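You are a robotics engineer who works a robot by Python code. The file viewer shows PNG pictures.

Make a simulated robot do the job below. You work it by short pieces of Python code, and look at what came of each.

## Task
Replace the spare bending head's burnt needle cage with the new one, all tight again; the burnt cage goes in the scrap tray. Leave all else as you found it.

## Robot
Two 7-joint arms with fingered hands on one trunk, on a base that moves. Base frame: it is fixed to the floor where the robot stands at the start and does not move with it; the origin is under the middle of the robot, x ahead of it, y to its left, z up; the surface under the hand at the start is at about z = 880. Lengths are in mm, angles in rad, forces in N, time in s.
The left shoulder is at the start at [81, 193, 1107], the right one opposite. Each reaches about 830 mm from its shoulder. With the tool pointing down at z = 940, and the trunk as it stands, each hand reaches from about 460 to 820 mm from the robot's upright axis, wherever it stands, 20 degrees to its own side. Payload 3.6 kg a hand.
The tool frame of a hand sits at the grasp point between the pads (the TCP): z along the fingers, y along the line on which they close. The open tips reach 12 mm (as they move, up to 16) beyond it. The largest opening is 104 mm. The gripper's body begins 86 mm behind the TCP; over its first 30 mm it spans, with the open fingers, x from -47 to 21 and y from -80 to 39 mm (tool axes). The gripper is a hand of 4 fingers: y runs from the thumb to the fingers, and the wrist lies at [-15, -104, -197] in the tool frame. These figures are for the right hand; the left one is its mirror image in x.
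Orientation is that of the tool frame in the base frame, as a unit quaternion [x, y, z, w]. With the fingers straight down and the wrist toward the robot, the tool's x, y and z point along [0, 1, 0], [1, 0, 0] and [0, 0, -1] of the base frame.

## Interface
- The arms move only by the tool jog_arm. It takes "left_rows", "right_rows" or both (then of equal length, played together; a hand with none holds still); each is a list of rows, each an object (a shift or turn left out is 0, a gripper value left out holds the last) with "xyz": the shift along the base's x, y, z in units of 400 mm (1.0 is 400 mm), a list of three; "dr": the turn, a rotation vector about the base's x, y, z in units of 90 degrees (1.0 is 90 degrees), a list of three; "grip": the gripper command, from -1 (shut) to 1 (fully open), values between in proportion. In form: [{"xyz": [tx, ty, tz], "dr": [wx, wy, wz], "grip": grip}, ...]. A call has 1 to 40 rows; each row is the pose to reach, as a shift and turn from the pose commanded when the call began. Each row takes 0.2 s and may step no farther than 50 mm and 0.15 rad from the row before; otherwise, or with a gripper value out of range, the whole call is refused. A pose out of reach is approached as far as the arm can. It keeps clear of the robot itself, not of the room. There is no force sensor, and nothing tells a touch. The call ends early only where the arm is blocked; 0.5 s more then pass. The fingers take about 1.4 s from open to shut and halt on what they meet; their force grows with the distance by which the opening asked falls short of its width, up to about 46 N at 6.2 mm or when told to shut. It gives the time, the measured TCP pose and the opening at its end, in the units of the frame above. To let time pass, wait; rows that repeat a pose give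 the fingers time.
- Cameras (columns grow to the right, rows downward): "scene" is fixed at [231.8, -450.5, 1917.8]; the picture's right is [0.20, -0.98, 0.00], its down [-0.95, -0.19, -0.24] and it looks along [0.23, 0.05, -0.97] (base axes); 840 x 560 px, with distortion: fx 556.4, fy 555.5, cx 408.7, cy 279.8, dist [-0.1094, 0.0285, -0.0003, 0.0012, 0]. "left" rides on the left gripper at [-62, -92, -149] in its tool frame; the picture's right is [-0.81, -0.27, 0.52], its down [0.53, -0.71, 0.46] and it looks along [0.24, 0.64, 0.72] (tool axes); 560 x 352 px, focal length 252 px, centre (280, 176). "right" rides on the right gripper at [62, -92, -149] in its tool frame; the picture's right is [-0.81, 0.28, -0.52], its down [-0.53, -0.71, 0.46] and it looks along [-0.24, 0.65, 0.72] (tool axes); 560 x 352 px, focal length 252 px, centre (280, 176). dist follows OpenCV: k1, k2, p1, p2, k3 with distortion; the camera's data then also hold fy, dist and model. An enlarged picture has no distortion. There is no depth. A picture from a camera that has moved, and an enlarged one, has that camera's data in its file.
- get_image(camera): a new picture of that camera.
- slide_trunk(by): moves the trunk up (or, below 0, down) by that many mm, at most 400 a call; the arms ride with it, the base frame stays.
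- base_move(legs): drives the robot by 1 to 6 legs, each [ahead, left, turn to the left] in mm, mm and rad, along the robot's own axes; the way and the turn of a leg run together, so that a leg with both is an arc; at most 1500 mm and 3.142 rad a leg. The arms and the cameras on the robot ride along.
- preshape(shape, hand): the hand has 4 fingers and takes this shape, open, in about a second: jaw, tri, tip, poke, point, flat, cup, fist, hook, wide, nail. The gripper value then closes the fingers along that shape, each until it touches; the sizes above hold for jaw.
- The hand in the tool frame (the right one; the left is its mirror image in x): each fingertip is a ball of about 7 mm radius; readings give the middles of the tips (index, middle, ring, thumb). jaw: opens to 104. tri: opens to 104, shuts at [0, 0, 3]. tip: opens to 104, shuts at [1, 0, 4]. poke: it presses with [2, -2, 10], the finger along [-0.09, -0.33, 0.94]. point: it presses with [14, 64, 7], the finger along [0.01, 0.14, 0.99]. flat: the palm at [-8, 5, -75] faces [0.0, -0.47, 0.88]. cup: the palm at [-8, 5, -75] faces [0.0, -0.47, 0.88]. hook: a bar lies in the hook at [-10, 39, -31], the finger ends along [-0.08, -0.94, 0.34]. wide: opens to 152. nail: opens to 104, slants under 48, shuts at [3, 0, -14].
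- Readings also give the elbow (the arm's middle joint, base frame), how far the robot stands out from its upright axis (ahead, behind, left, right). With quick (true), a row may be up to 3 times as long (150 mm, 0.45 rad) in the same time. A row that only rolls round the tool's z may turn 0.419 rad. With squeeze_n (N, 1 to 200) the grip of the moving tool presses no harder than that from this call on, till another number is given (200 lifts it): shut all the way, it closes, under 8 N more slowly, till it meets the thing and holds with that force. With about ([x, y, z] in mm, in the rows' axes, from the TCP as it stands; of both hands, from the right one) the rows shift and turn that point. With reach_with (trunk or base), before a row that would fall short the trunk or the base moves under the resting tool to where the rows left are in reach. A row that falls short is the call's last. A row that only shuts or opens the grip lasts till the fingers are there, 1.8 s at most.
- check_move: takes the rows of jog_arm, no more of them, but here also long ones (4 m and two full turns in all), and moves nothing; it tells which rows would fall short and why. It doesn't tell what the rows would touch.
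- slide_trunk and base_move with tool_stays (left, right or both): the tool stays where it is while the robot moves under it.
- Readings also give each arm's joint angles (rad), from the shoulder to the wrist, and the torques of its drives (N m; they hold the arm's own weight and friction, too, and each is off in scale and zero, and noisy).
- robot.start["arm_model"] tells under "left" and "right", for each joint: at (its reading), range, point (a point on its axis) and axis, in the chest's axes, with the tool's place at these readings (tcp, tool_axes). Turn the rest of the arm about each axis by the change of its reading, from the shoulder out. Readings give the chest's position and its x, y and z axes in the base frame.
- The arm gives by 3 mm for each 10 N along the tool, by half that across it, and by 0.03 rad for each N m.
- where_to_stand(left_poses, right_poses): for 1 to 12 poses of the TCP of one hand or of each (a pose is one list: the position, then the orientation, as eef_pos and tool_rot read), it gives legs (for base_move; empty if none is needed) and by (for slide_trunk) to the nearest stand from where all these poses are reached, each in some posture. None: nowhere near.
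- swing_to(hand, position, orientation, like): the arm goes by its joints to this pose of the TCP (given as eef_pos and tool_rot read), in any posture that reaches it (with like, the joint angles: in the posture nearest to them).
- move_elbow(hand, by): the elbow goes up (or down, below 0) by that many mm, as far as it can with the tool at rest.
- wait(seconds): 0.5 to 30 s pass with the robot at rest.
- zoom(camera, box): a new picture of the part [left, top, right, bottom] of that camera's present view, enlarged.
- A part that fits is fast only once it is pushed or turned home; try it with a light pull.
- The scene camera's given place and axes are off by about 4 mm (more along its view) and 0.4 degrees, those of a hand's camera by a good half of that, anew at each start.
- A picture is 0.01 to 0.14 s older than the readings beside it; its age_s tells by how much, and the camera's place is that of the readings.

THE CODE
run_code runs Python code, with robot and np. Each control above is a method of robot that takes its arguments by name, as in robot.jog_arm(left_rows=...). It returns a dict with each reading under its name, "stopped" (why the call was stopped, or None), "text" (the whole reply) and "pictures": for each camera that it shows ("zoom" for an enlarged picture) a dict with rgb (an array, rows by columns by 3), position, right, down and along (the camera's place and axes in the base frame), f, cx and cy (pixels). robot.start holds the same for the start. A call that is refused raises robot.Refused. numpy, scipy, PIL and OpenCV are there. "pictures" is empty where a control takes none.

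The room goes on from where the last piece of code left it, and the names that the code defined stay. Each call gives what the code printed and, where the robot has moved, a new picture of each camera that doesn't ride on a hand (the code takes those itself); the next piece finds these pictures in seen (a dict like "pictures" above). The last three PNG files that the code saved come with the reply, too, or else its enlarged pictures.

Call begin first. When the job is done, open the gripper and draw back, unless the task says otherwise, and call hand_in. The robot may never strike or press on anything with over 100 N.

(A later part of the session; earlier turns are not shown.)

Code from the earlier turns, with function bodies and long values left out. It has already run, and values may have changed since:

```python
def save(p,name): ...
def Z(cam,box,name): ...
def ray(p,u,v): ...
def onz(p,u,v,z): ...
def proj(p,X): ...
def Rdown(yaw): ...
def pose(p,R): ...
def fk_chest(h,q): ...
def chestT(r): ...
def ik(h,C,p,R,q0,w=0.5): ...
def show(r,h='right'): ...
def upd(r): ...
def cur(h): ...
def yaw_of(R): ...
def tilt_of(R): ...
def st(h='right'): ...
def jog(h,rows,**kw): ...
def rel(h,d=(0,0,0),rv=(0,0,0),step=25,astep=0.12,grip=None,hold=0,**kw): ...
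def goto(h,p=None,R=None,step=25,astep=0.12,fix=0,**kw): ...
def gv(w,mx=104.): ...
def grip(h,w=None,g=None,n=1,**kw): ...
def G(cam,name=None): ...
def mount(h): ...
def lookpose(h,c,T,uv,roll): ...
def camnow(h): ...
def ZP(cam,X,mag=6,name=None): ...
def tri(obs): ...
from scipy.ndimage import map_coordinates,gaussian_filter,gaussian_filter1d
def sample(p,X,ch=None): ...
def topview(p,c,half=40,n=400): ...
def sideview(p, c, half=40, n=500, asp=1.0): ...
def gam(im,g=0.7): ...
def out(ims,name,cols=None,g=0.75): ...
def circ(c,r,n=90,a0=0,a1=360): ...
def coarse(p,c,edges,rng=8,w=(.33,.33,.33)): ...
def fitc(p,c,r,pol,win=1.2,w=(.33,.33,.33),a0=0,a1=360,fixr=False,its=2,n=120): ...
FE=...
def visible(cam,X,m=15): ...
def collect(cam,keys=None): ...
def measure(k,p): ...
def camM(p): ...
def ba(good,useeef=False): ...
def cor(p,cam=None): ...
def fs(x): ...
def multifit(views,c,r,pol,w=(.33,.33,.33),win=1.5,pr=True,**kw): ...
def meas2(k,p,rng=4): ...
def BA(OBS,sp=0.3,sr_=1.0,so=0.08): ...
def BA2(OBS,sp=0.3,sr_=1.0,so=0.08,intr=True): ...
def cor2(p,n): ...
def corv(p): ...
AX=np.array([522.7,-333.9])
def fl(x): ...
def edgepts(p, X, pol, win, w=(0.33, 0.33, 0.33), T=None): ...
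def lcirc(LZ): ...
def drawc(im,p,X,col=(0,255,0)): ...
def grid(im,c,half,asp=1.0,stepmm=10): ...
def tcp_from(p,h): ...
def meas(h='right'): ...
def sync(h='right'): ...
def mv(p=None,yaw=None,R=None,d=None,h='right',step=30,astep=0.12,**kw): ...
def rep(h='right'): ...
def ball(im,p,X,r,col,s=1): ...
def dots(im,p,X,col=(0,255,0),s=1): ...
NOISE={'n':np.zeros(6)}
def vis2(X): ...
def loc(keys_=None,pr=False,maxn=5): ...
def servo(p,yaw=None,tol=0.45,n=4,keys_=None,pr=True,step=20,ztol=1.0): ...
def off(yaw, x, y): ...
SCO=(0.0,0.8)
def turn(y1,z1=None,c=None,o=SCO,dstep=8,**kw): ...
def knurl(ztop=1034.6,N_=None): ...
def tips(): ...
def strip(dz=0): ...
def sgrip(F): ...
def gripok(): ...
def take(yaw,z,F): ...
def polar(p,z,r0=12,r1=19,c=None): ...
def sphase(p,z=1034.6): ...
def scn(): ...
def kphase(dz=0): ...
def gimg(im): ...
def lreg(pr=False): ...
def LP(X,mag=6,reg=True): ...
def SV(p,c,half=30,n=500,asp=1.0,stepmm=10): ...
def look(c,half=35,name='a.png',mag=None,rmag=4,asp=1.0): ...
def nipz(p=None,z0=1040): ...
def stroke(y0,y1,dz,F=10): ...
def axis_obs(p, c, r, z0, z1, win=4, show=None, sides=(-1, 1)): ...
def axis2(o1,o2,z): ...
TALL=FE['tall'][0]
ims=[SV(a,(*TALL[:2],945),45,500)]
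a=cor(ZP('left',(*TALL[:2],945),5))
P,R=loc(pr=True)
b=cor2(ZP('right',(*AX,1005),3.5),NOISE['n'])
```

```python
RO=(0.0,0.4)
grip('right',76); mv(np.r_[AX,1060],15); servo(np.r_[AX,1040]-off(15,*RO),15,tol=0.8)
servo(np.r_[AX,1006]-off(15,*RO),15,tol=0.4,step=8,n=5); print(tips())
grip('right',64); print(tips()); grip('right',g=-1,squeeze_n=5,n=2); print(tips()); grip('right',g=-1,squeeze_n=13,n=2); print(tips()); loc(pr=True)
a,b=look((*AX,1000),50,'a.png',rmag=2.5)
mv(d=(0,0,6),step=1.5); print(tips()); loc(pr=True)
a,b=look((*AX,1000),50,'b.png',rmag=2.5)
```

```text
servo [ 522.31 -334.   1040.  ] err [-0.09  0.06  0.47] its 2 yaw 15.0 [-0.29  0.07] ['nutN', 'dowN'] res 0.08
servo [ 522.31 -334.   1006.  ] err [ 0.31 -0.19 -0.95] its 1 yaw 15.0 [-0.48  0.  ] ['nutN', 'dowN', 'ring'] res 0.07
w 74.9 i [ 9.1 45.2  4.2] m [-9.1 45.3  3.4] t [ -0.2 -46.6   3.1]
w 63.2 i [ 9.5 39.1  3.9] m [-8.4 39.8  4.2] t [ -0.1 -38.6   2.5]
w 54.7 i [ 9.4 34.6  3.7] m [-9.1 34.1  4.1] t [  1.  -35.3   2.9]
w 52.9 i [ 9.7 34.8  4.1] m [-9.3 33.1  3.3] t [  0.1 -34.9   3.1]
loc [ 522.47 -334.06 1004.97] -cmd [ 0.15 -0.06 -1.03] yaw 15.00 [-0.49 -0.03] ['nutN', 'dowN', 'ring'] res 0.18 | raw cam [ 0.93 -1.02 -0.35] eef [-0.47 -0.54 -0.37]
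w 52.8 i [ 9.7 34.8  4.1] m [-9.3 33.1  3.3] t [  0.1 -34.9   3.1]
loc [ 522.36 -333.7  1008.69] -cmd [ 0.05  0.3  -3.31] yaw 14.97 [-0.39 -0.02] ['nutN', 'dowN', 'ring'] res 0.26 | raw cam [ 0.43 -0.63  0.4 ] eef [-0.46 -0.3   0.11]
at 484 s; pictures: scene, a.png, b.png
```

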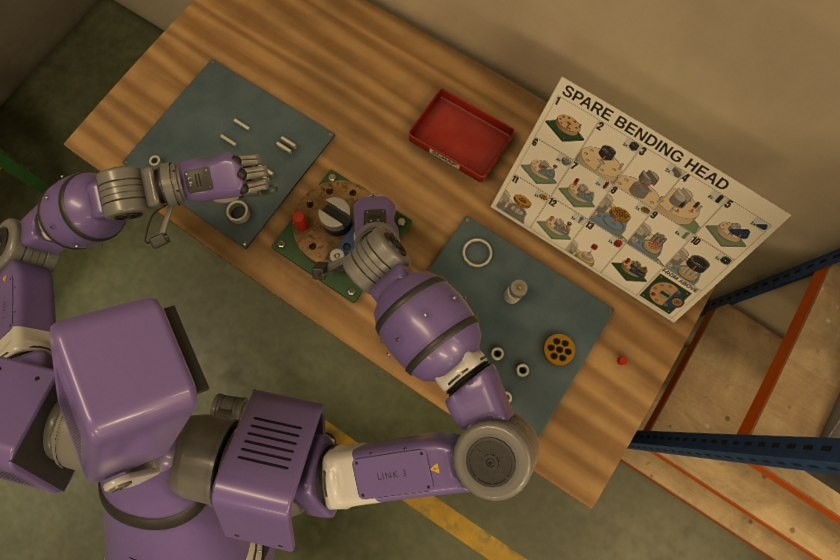

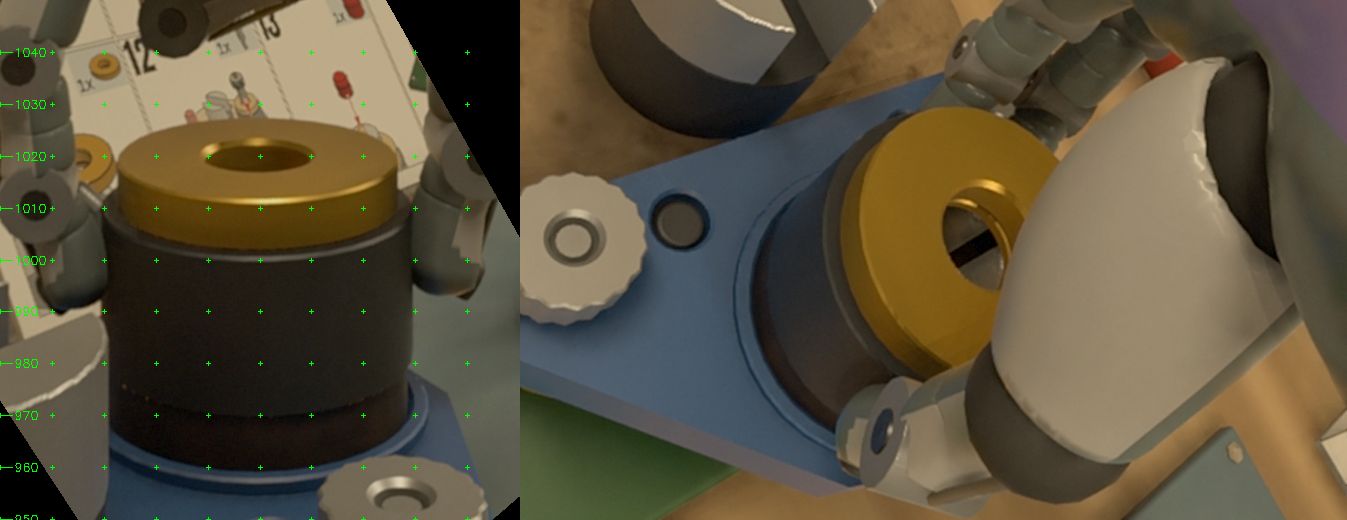

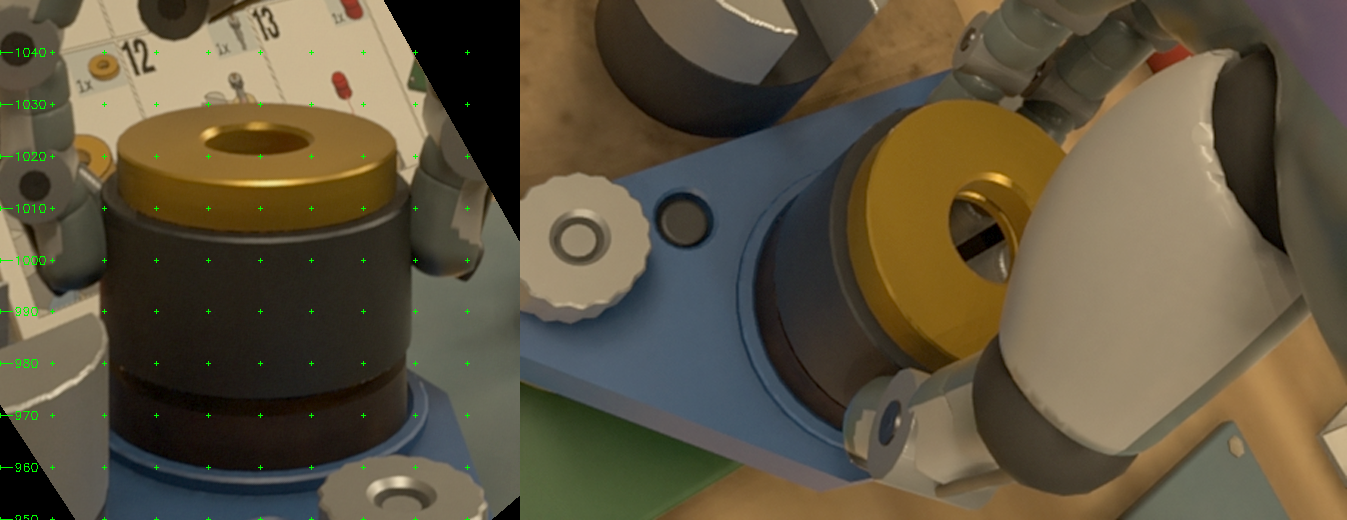

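```python
mv(d=(0,0,14),step=2); print(tips()); loc(pr=True)
a,b=look((*AX,1000),50,'a.png',rmag=2.5)
mv(d=(0,0,26),step=2.5); print(tips()); P,R=loc(pr=True)
a,b=look((*AX,1015),55,'b.png',rmag=2.5); ROLLHOLD=(a,b,P,R)
```

```text
w 52.8 i [ 9.7 34.8  4.1] m [-9.3 33.1  3.3] t [  0.1 -34.9   3.1]
loc [ 522.12 -334.86 1024.31] -cmd [-0.19 -0.86 -1.69] yaw 14.94 [-0.49  0.02] ['nutN', 'dowN'] res 0.23 | raw cam [-0.67  0.11 -0.33] eef [ 1.48 -0.04  0.09]
w 52.8 i [ 9.7 34.8  4.1] m [-9.3 33.1  3.3] t [  0.1 -34.9   3.1]
loc [ 522.28 -334.88 1049.97] -cmd [-0.04 -0.88 -2.03] yaw 14.88 [-0.51 -0.03] ['nutN', 'dowN'] res 0.24 | raw cam [1.17 0.49 0.28] eef [-0.28 -1.02 -0.47]
at 488 s; pictures: scene, a.png, b.png
```

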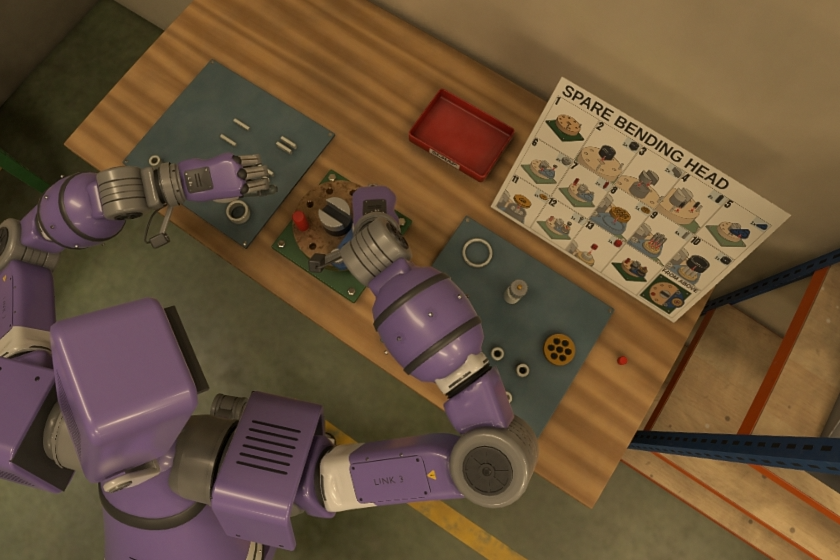

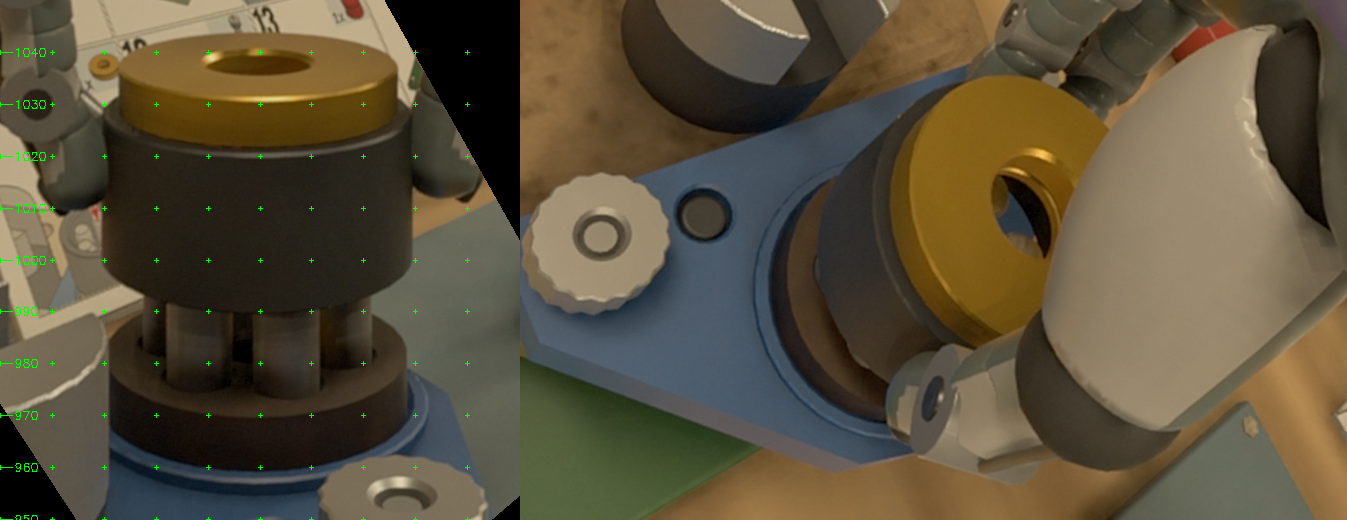

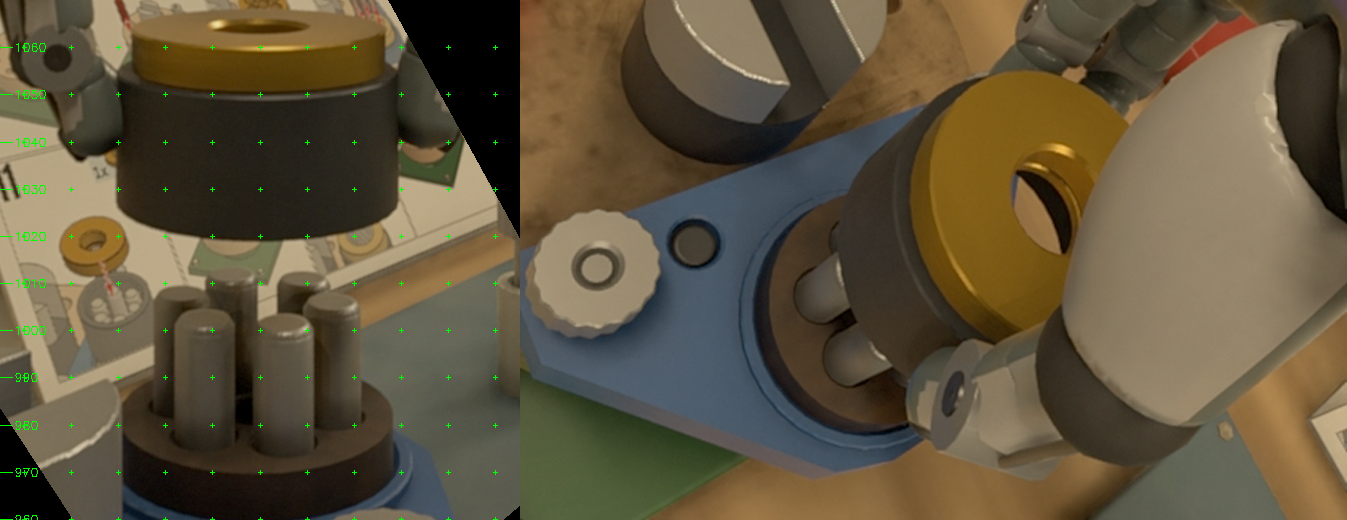

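```python
RP=np.array([490.,-470.])
mv(d=(0,0,15),step=8); mv(np.r_[RP,1067],step=15); mv(np.r_[RP,925],step=15); print(tips()); P,R=loc(pr=True)
mv(d=(0,0,-(P[2]-913)),step=3); P,R=loc(pr=True); mv(d=(0,0,-3),step=1); P,R=loc(pr=True); print(tips())
b=ZP('right',(*RP,905),2.5,'a.png')
```

```text
w 52.7 i [ 9.7 34.8  4.1] m [-9.3 33.1  3.3] t [  0.1 -34.9   3.1]
loc [ 489.58 -469.37  922.16] -cmd [-0.42  0.63 -2.84] yaw 14.96 [0.05 0.09] [] res 0.00 | raw cam [ 0. -0. -0.] eef [0.12 0.07 0.24]
loc [ 488.87 -468.8   913.72] -cmd [-1.13  1.2  -2.12] yaw 14.96 [-0.11  0.19] [] res 0.00 | raw cam [0. 0. 0.] eef [ 0.93 -0.8   0.28]
loc [ 490.69 -470.63  910.8 ] -cmd [ 0.69 -0.63 -2.04] yaw 15.01 [-0.08  0.15] [] res 0.00 | raw cam [0. 0. 0.] eef [0.51 0.93 0.8 ]
w 52.7 i [ 9.7 34.8  4.1] m [-9.3 33.1  3.3] t [  0.1 -34.9   3.1]
at 496 s; pictures: scene, a.png
```

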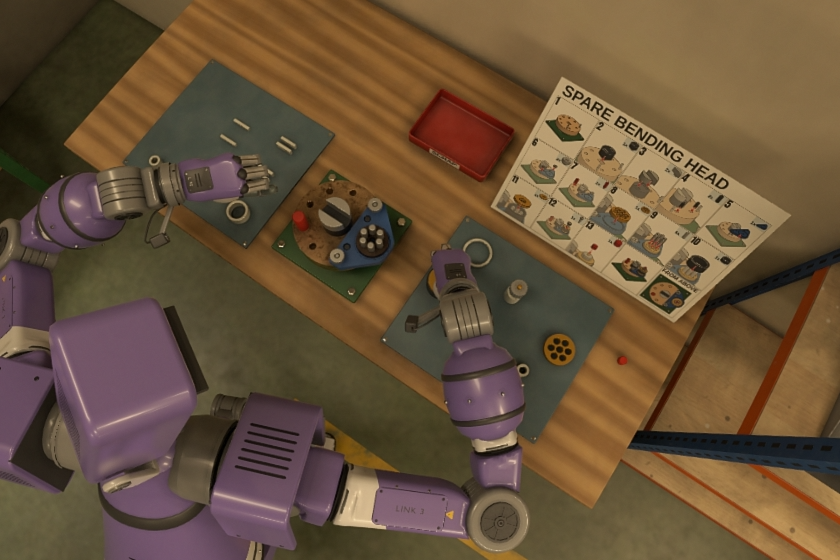

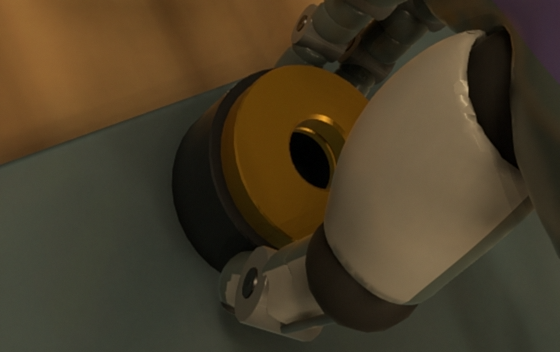

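```python
mv(d=(0,0,-2),step=1); rep(); grip('right',72); mv(d=(0,0,50),step=10); mv((520,-470,1080),0)
NV=[]
for P_,yaw in [((570,-385,1050),0),((500,-400,1050),0),((530,-400,1050),-45)]:
    mv(P_,yaw); P,R=loc(pr=True); NV.append(cor2(ZP('right',(*AX,995),3.2),NOISE['n']))
mv((500,-480,1080),0); NV.append(scn())
out([topview(p,(*AX,1007),36,500) for p in NV],'a.png',2,g=0.6)
a=LP((*AX,995),5.5); out([SV(a,(*AX,990),36,800,0.8)],'b.png',g=0.6)
```

```text
t 496.9 cmd [ 490.   -470.    910.84] cam-cmd [ 0.21 -1.31 -0.17] eef-cmd [ 0.2   0.2  -0.74] yaw 14.9 tilt [0.03 0.2 ] w 52.5 idx [ 9.7 34.8  4.1] th [  0.1 -34.9   3.1] q [ 0.13  1.37  0.56  2.1   1.36 -1.12  0.18]
loc [ 569.97 -384.55 1048.51] -cmd [-0.03  0.45 -1.49] yaw 0.15 [-0.2  -0.08] ['nutN', 'dowN', 'nutF', 'dowF', 'ring'] res 0.30 | raw cam [-0.42  0.09 -0.96] eef [-0.27 -0.35 -0.61]
loc [ 498.62 -401.07 1048.  ] -cmd [-1.38 -1.07 -2.  ] yaw 0.13 [0.05 0.06] ['nutN', 'dowN', 'dowF', 'nutF'] res 0.20 | raw cam [-0.3   0.3  -0.55] eef [ 0.18  0.47 -0.  ]
loc [ 530.4  -399.98 1049.08] -cmd [ 0.4   0.02 -0.92] yaw -45.02 [-0.02  0.05] ['nutF', 'dowF'] res 0.23 | raw cam [-0.29  0.09 -0.04] eef [ 0.7   0.58 -0.78]
at 507 s; pictures: scene, z.png, a.png, b.png
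```

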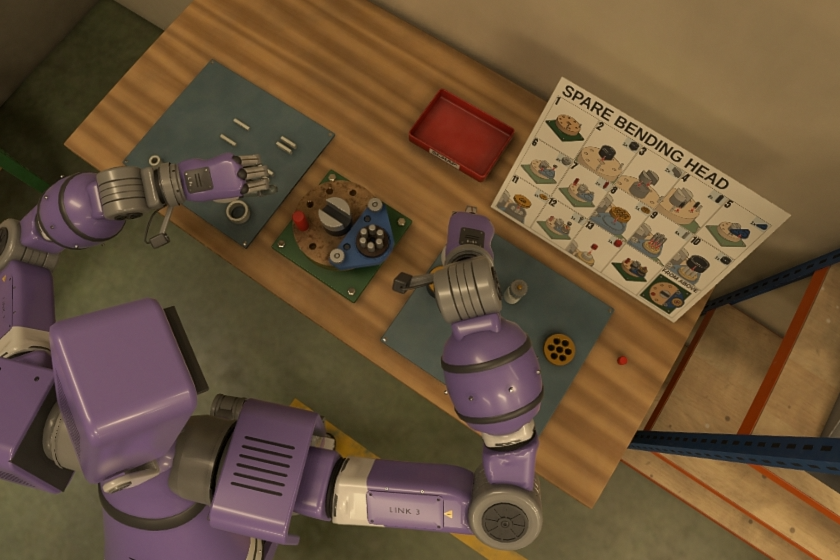

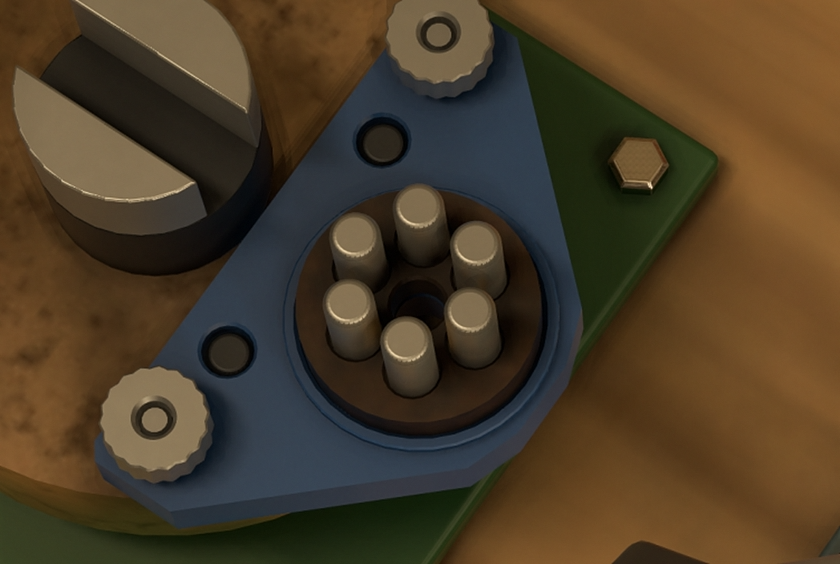

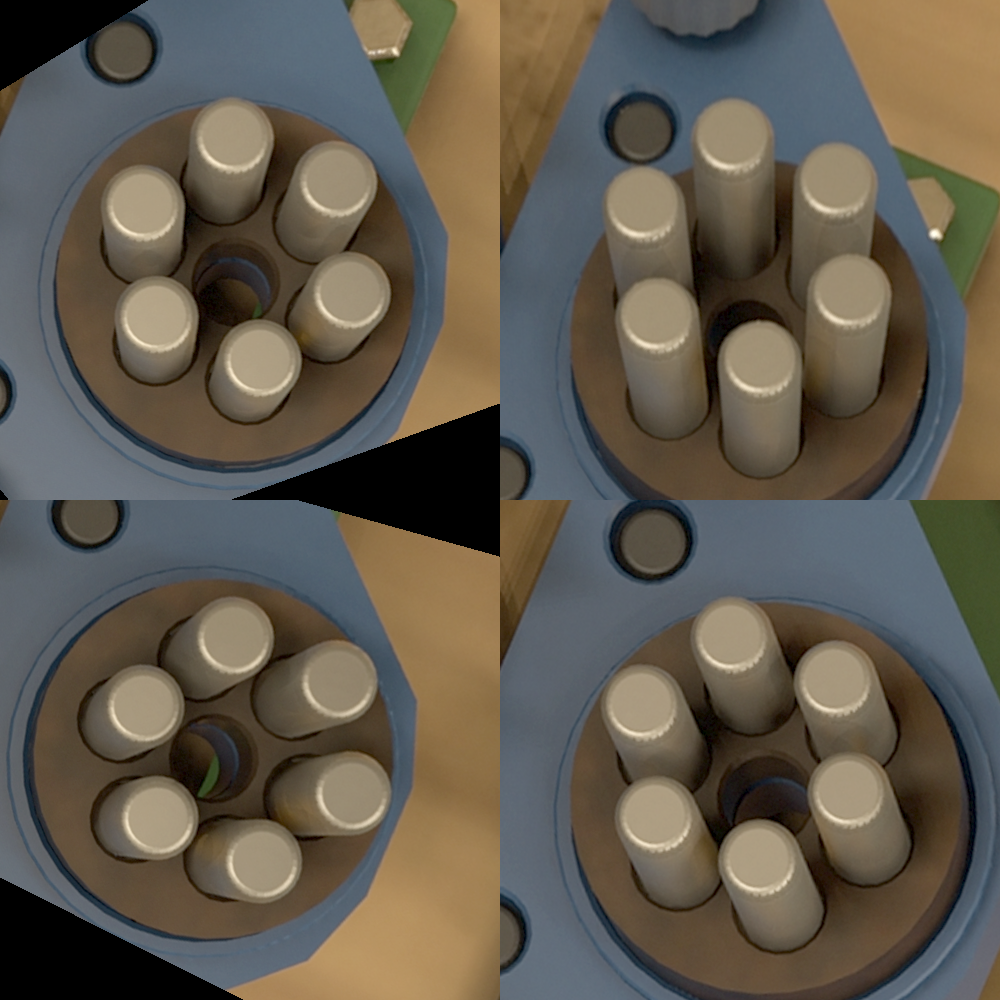

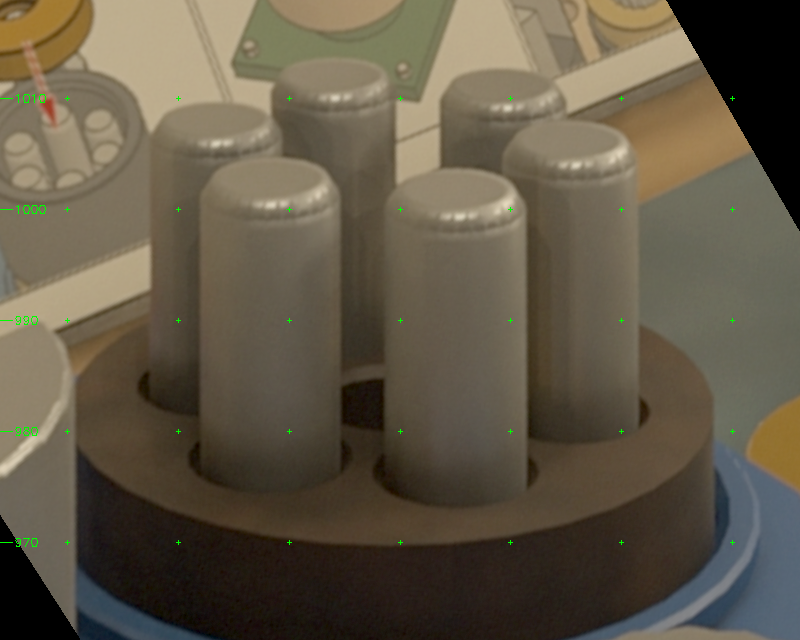

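```python
NP=[]
for k in range(6):
    a_=np.radians(7+60*k); c=np.r_[AX+[0,0.5]+16.1*np.array([np.cos(a_),np.sin(a_)]),1007.3]; cs=[]
    for p in NV:
        cc=coarse(p,c,[(5.2,-1)],rng=1.5); f=fitc(p,cc,5.2,-1,0.8); cs.append(f)
    X,e=tri([(p,*proj(p,f[0])[0]) for p,f in zip(NV,cs)]); NP.append(X); print(X,np.array(e),np.array([f[1] for f in cs]),np.array([f[2] for f in cs]))
NP=np.array(NP); cc=NP.mean(0); print(cc,np.linalg.norm(NP[:,:2]-cc[:2],axis=1),np.degrees(np.arctan2(*(NP[:,:2]-cc[:2]).T[::-1])))
CG=multifit([NV[0],NV[2],NV[3]],(*cc[:2],982),29,0,w=(1,0,-1))
import itertools
def clear(k,yaw,rest,a0=7,Rp=16.1):
    pos=lambda j:Rp*np.array([np.cos(np.radians(a0+60*j)),np.sin(np.radians(a0+60*j))])
    y=np.array([np.cos(np.radians(yaw)),np.sin(np.radians(yaw))]); x=np.array([-y[1],y[0]]); c=pos(k); m=9
    for ex in (0,3.2):
        B=[(c-(11.8+ex)*y,7.5),(c-(15+ex)*y,7.0)]+[(c+(7.8+ex+e2)*y+sx*8.7*x,r_) for sx in(-1,1) for e2,r_ in((0,6.5),(4.5,6.2))]
        for j in rest:
            for b_,r_ in B: m=min(m,np.linalg.norm(b_-pos(j))-6-r_)
    return m
from functools import lru_cache
def plan(a0,yr):
    @lru_cache(None)
    def best(rem):
        if not rem: return (99,0),[]
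        res=None
        for k in rem:
            rest=tuple(j for j in rem if j!=k); ys=np.arange(yr[0],yr[1]+1,3); sc=[min(clear(k,y,rest,a0),4)-abs(y-10)*0.004 for y in ys]; i=int(np.argmax(sc))
            (m,s_),pl=best(rest); key=(round(min(m,sc[i]),1),s_-np.exp(-sc[i]))
            if res is None or key>res[0]: res=(key,[(k,int(a0+60*k),int(ys[i]),round(clear(k,ys[i],rest,a0),1))]+pl)
        return res
    return best(tuple(range(6)))
print(plan(7,(-56,70))); print(plan(7,(-56,100)))
```

```text
[ 539.2  -331.55 1007.56] [0.09 0.29 0.16 0.22] [5.35 5.13 5.35 5.3 ] [0.72 0.82 0.75 0.64]
[ 529.48 -318.65 1007.53] [0.09 0.32 0.18 0.17] [5.32 5.12 5.32 5.31] [0.74 0.8  0.68 0.76]
[ 513.31 -320.79 1007.68] [0.14 0.31 0.18 0.16] [5.31 5.24 5.3  5.3 ] [0.68 0.67 0.58 0.68]
[ 506.97 -335.68 1007.94] [0.11 0.31 0.15 0.23] [5.29 5.28 5.28 5.31] [0.61 0.66 0.62 0.67]
[ 516.82 -348.51 1007.61] [0.03 0.3  0.16 0.31] [5.34 5.27 5.32 5.29] [0.74 0.75 0.72 0.53]
[ 532.83 -346.48 1007.67] [0.05 0.28 0.18 0.27] [5.35 5.15 5.34 5.28] [0.73 0.8  0.78 0.68]
[ 523.1  -333.61 1007.67] [16.23 16.27 16.13 16.27 16.17 16.14] [   7.31   66.92  127.36 -172.68 -112.86  -52.91]
[ 522.78 -333.27  984.39] r 28.95 [0.05 0.02 0.07] [0.93 0.95 0.96]
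((np.float64(0.8), np.float64(-1.3054256366511567)), [(0, 7, 7, np.float64(0.9)), (1, 67, 70, np.float64(1.1)), (2, 127, -2, np.float64(2.5)), (5, 307, 70, np.float64(1.5)), (4, 247, 16, np.float64(2.5)), (3, 187, 10, 9)])
((np.float64(0.8), np.float64(-1.1403436376038893)), [(0, 7, 7, np.float64(0.9)), (1, 67, 70, np.float64(1.1)), (2, 127, -2, np.float64(2.5)), (5, 307, 76, np.float64(2.5)), (4, 247, 16, np.float64(2.5)), (3, 187, 10, 9)])
at 507 s; pictures: none, as the robot has not moved
```

```python
NO=(0.0,1.3)
mv((*AX,1060),7); grip('right',11,squeeze_n=4,n=2); upd(robot.wait(seconds=0.5)); print(tips())
P,R=servo(np.r_[NP[0,:2],1021]-off(7,*NO),7,tol=0.4); print(tips())
a,b=look((NP[0,0]-8,NP[0,1],1012),28,'a.png',rmag=5)
```

```text
w 11.3 i [ 9.6 12.1  4.3] m [-9.4 12.7  4.1] t [  0.8 -13.    2.8]
servo [ 537.91 -331.71 1021.  ] err [-0.35  0.16 -0.65] its 1 yaw 6.8 [-0.04  0.18] ['nutN', 'dowN', 'dowF'] res 0.29
w 11.3 i [ 9.6 12.1  4.3] m [-9.4 12.7  4.1] t [  0.8 -13.    2.8]
at 513 s; pictures: scene, a.png
```

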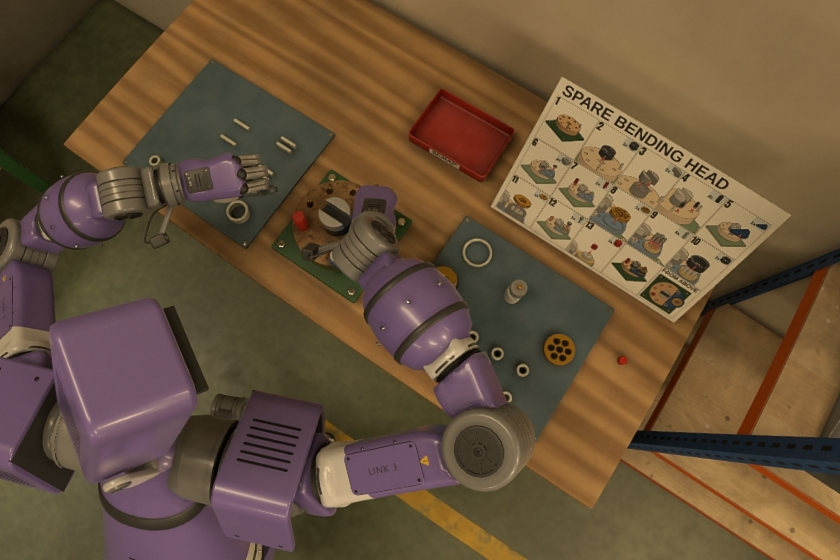

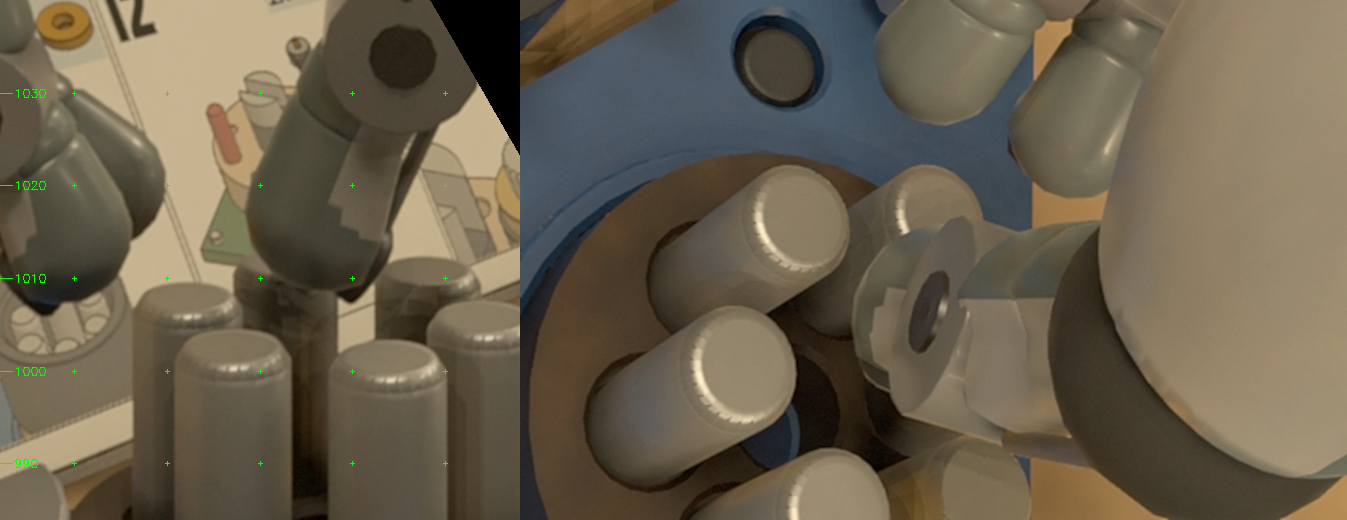

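```python
P,R=servo(np.r_[NP[0,:2],1013]-off(7,*NO),7,tol=0.4,step=3)
P,R=servo(np.r_[NP[0,:2],1006.3]-off(7,*NO),7,tol=0.6,step=2,n=2); print(tips())
a,b=look((NP[0,0]-8,NP[0,1],1005),28,'a.png',rmag=5)
grip('right',g=-1,squeeze_n=4,n=2); print(tips()); loc(pr=True)
a,b=look((NP[0,0]-8,NP[0,1],1005),28,'b.png',rmag=5)
```

```text
servo [ 537.91 -331.71 1013.  ] err [0.33 0.88 0.65] its 4 yaw 6.8 [-0.09  0.19] ['nutN', 'dowN', 'dowF'] res 0.20
servo [ 537.91 -331.71 1006.3 ] err [ 0.51 -0.48  0.45] its 2 yaw 6.8 [-0.01  0.2 ] ['nutN', 'dowN', 'dowF'] res 0.26
w 11.3 i [ 9.6 12.1  4.3] m [-9.4 12.7  4.1] t [  0.8 -13.    2.8]
w 6.2 i [9.5 8.  4.1] m [-9.5  9.3  3.2] t [ -0.1 -11.1   2.5]
loc [ 538.38 -332.11 1006.53] -cmd [ 0.48 -0.41  0.23] yaw 6.80 [-0.01  0.19] ['nutN', 'dowN', 'dowF'] res 0.27 | raw cam [-0.87 -0.   -0.25] eef [-0.18  0.51  0.47]
at 519 s; pictures: scene, a.png, b.png
```

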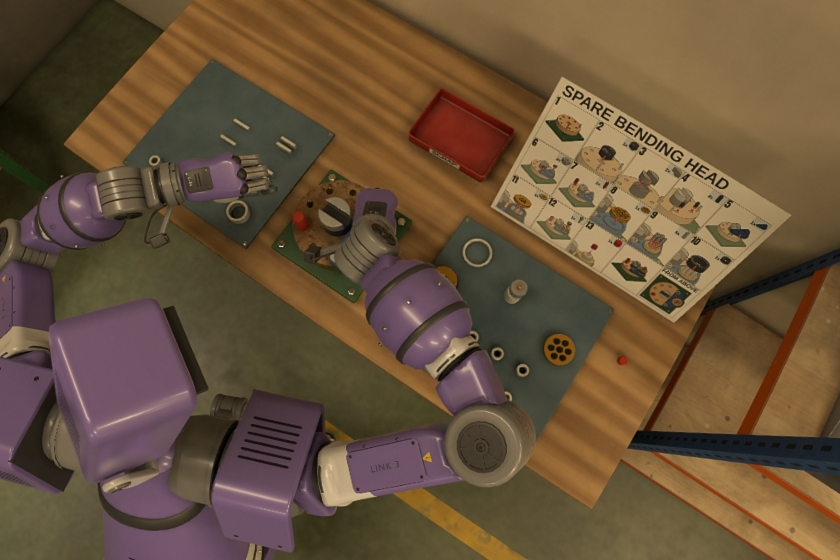

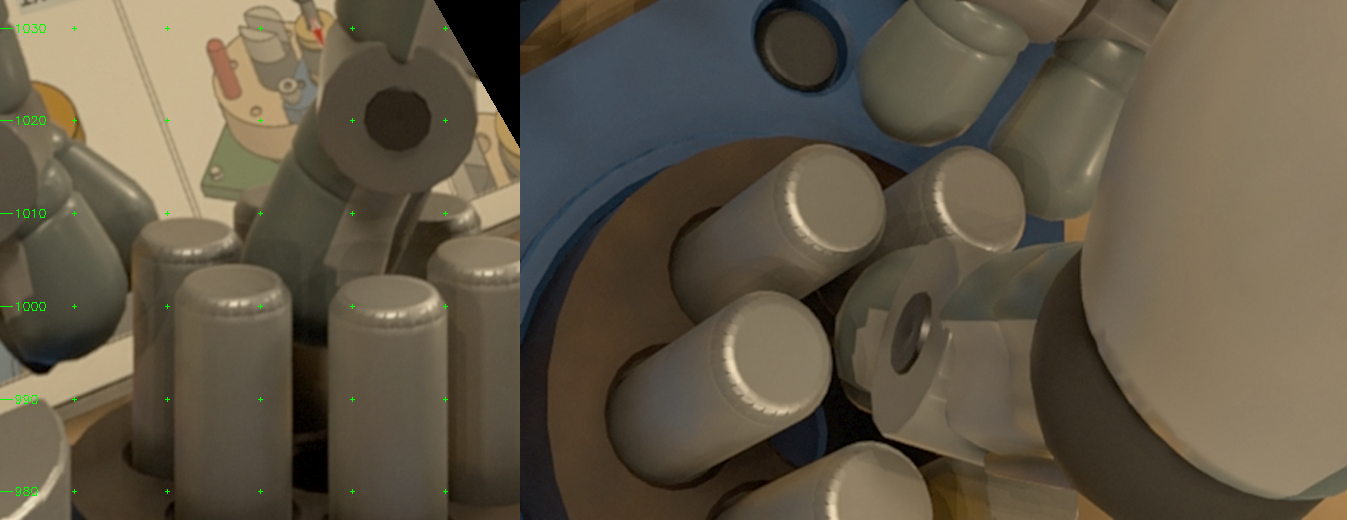

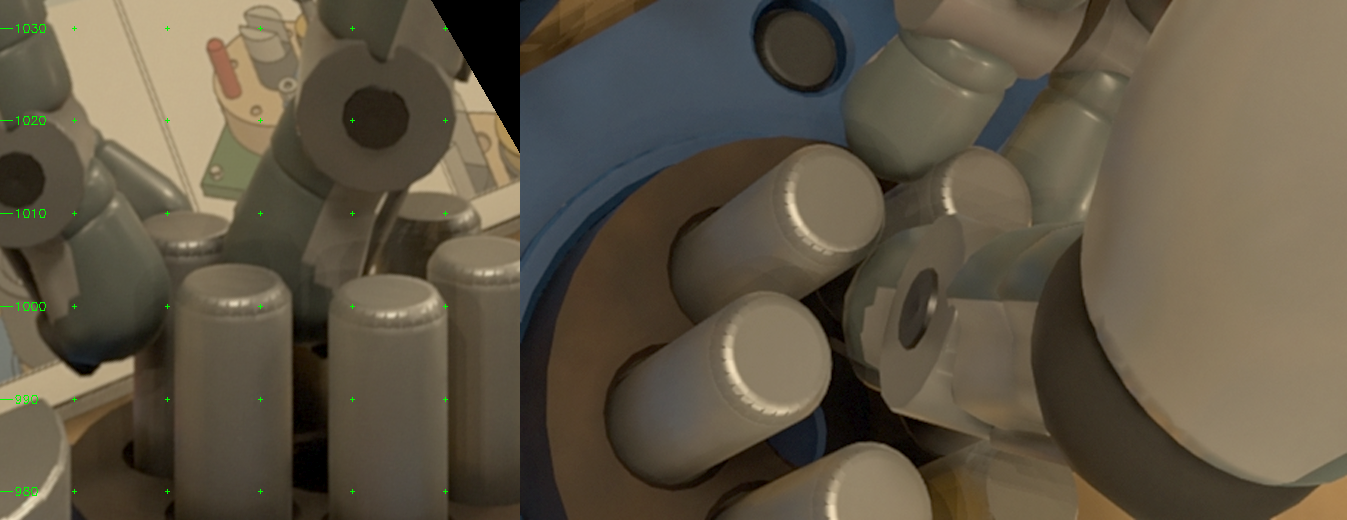

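```python
mv(d=(0,0,6),step=2); print(tips()); loc(pr=True)
a,b=look((NP[0,0]-8,NP[0,1],1005),28,'a.png',rmag=5)
for i in range(4): upd(robot.wait(seconds=3)); print(tips())
a,b=look((NP[0,0]-8,NP[0,1],1005),28,'b.png',rmag=5)
```

```text
w 6.2 i [9.5 8.  4.1] m [-9.6  8.8  3.7] t [ -0.1 -11.1   2.5]
loc [ 538.5  -331.75 1012.39] -cmd [ 0.6  -0.05  0.09] yaw 6.72 [-0.01  0.1 ] ['nutN', 'dowN', 'dowF'] res 0.22 | raw cam [-0.77 -0.34 -0.  ] eef [-1.1   0.95  0.31]
w 6.2 i [8.4 7.1 4.1] m [-9.6  8.8  3.7] t [ -0.6 -11.2   1.8]
w 3.8 i [8.4 7.1 4.1] m [-9.6  8.8  3.7] t [  0.3 -10.1   3. ]
w 3.8 i [8.4 7.1 4.1] m [-9.6  8.8  3.7] t [  0.3 -10.1   3. ]
w 3.8 i [8.4 7.1 4.1] m [-9.6  8.8  3.7] t [  0.3 -10.1   3. ]
at 532 s; pictures: scene, a.png, b.png
```

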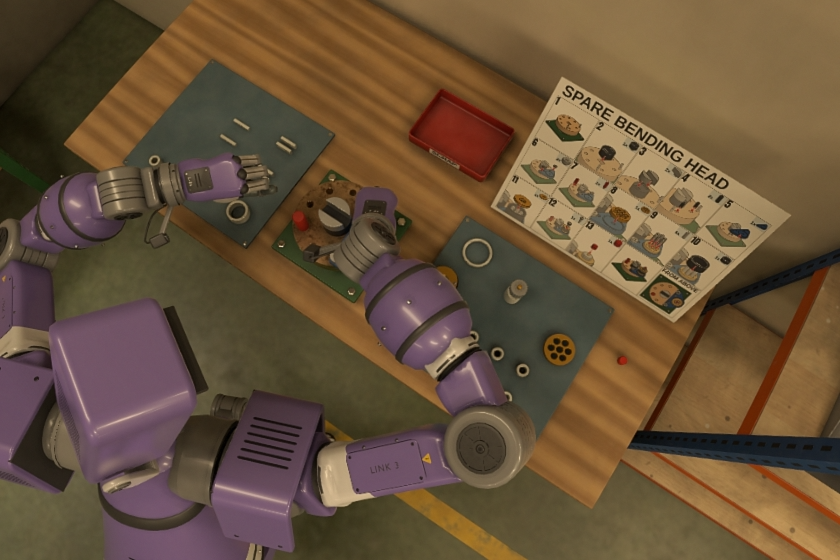

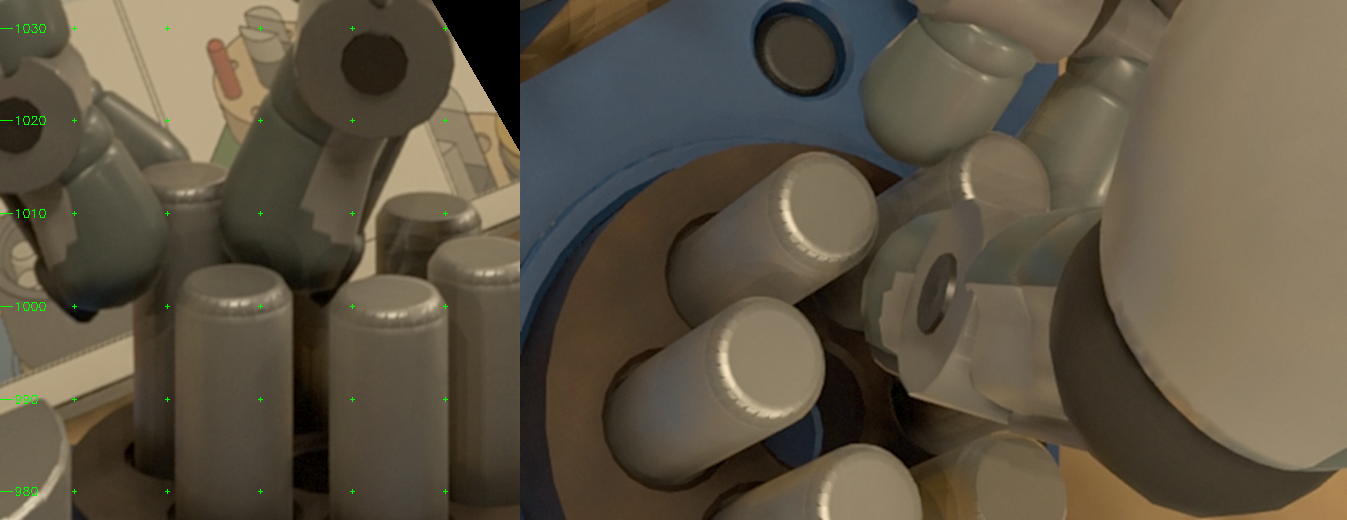

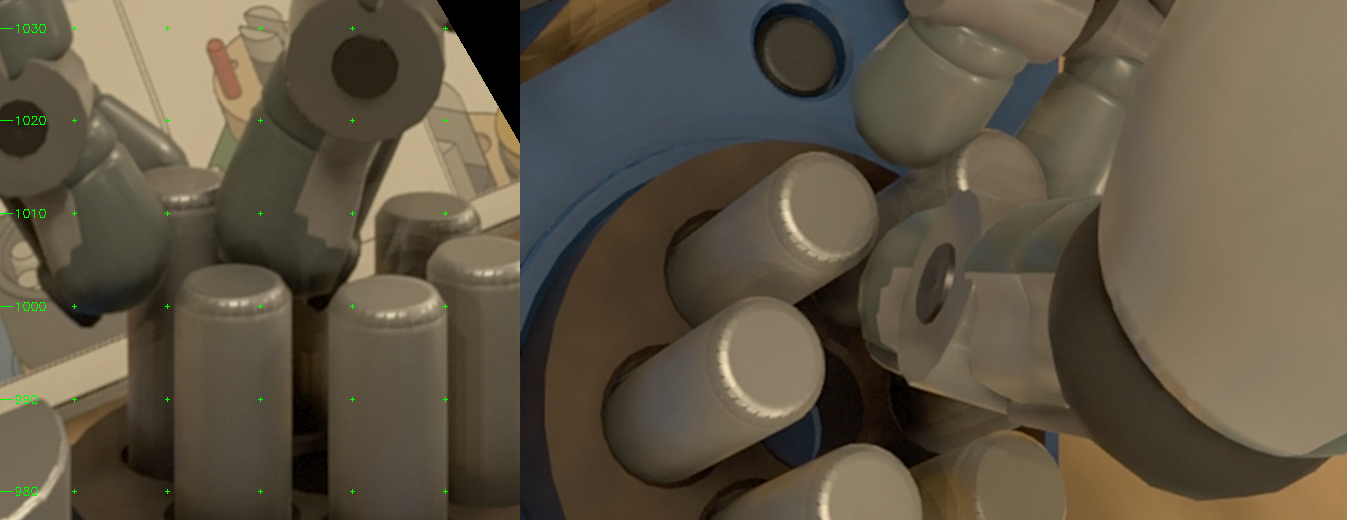

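```python
ims=[np.array(b['rgb'])]
for i in range(3):
    upd(robot.wait(seconds=8)); print(tips()); ims.append(np.array(ZP('right',(NP[0,0]-8,NP[0,1],1005),5)['rgb']))
out(ims,'b.png',2)
a,b=look((NP[0,0]-8,NP[0,1],1005),28,'a.png',rmag=5)
```

```text
w 3.8 i [8.4 7.1 4.1] m [-9.6  8.8  3.7] t [  0.3 -10.1   3. ]
w 3.8 i [8.4 7.1 4.1] m [-9.6  8.8  3.7] t [  0.3 -10.1   3. ]
w 3.8 i [8.4 7.1 4.1] m [-9.6  8.8  3.7] t [  0.3 -10.1   3. ]
at 556 s; pictures: scene, b.png, a.png
```

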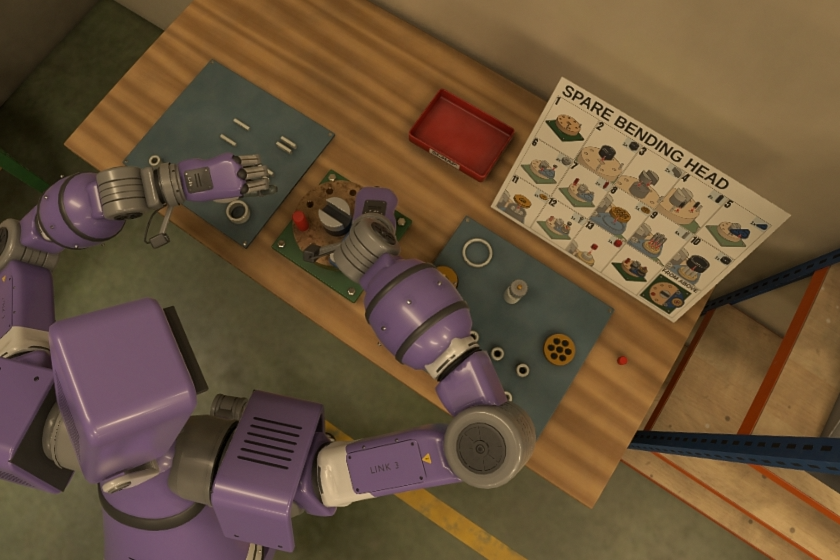

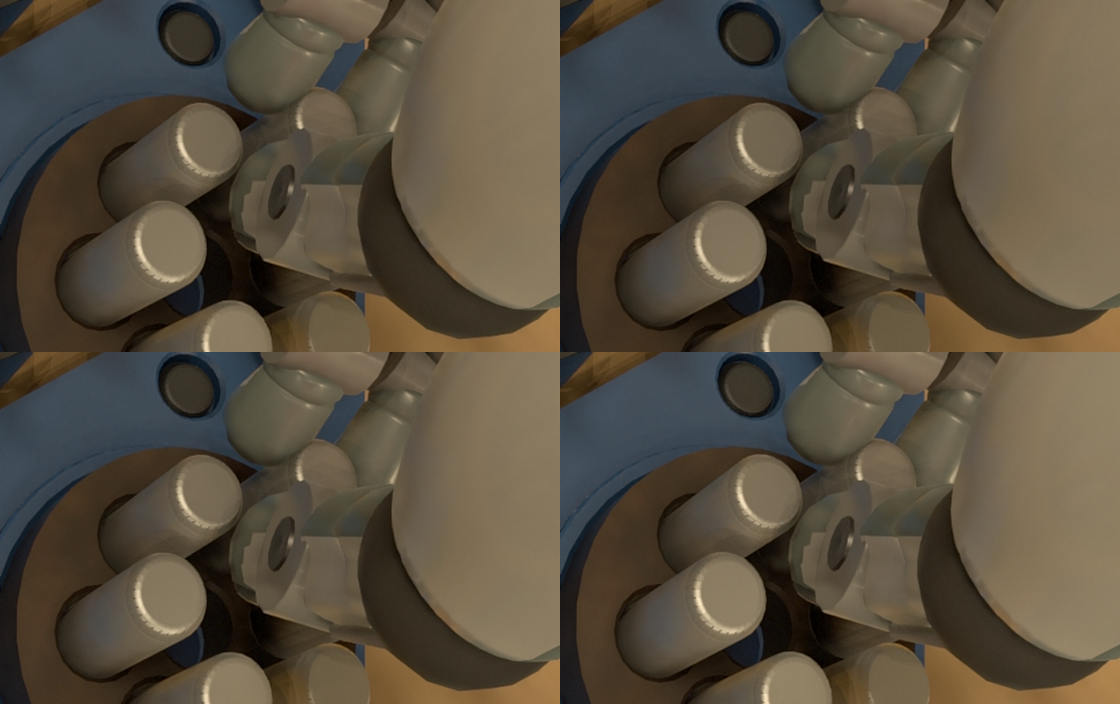

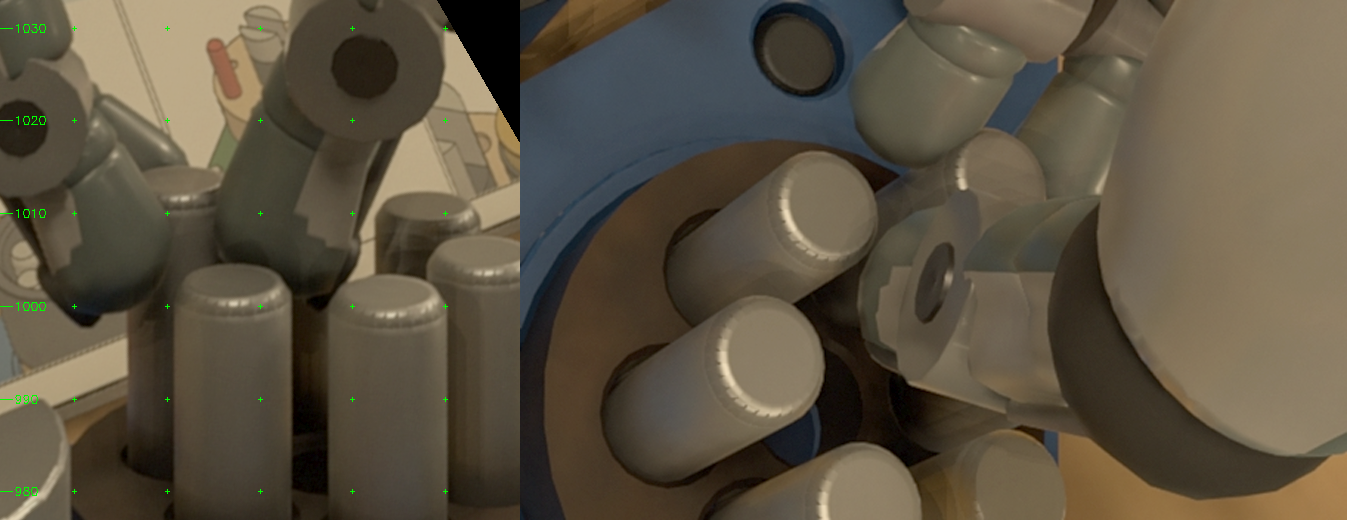

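```python
mv(d=(0,0,10),step=2.5); mv(d=(0,0,34),step=5); print(tips()); P,R=loc(pr=True)
c=P+R.apply([0,1.5,0]); a=LP(c+[0,0,-15]); b=cor2(ZP('right',c+[0,0,-15],6),NOISE['n'])
out([SV(a,c+[0,0,-15],25,500),SV(b,c+[0,0,-15],25,500),np.array(b['rgb'])],'a.png')
o1=axis_obs(a,c,6,c[2]-31,c[2]-14); print(o1)
```

```text
w 3.8 i [8.4 7.1 4.1] m [-9.6  8.8  3.7] t [  0.3 -10.1   3. ]
loc [ 537.19 -331.17 1056.57] -cmd [-0.71  0.54  0.27] yaw 6.78 [-0.13  0.13] ['nutN', 'dowN', 'dowF'] res 0.26 | raw cam [ 0.94 -0.79  0.  ] eef [-0.59  0.37  0.43]
{'rt': array([-0.94, -0.35,  0.  ]), 'o': np.float64(-0.4500000000000126), 'sl': np.float64(-0.019999999999999907), 'zm': np.float64(1034.0714057401067), 'c': array([ 538.68, -330.99]), 'sc': np.float32(0.66043144)}
at 559 s; pictures: scene, a.png
```

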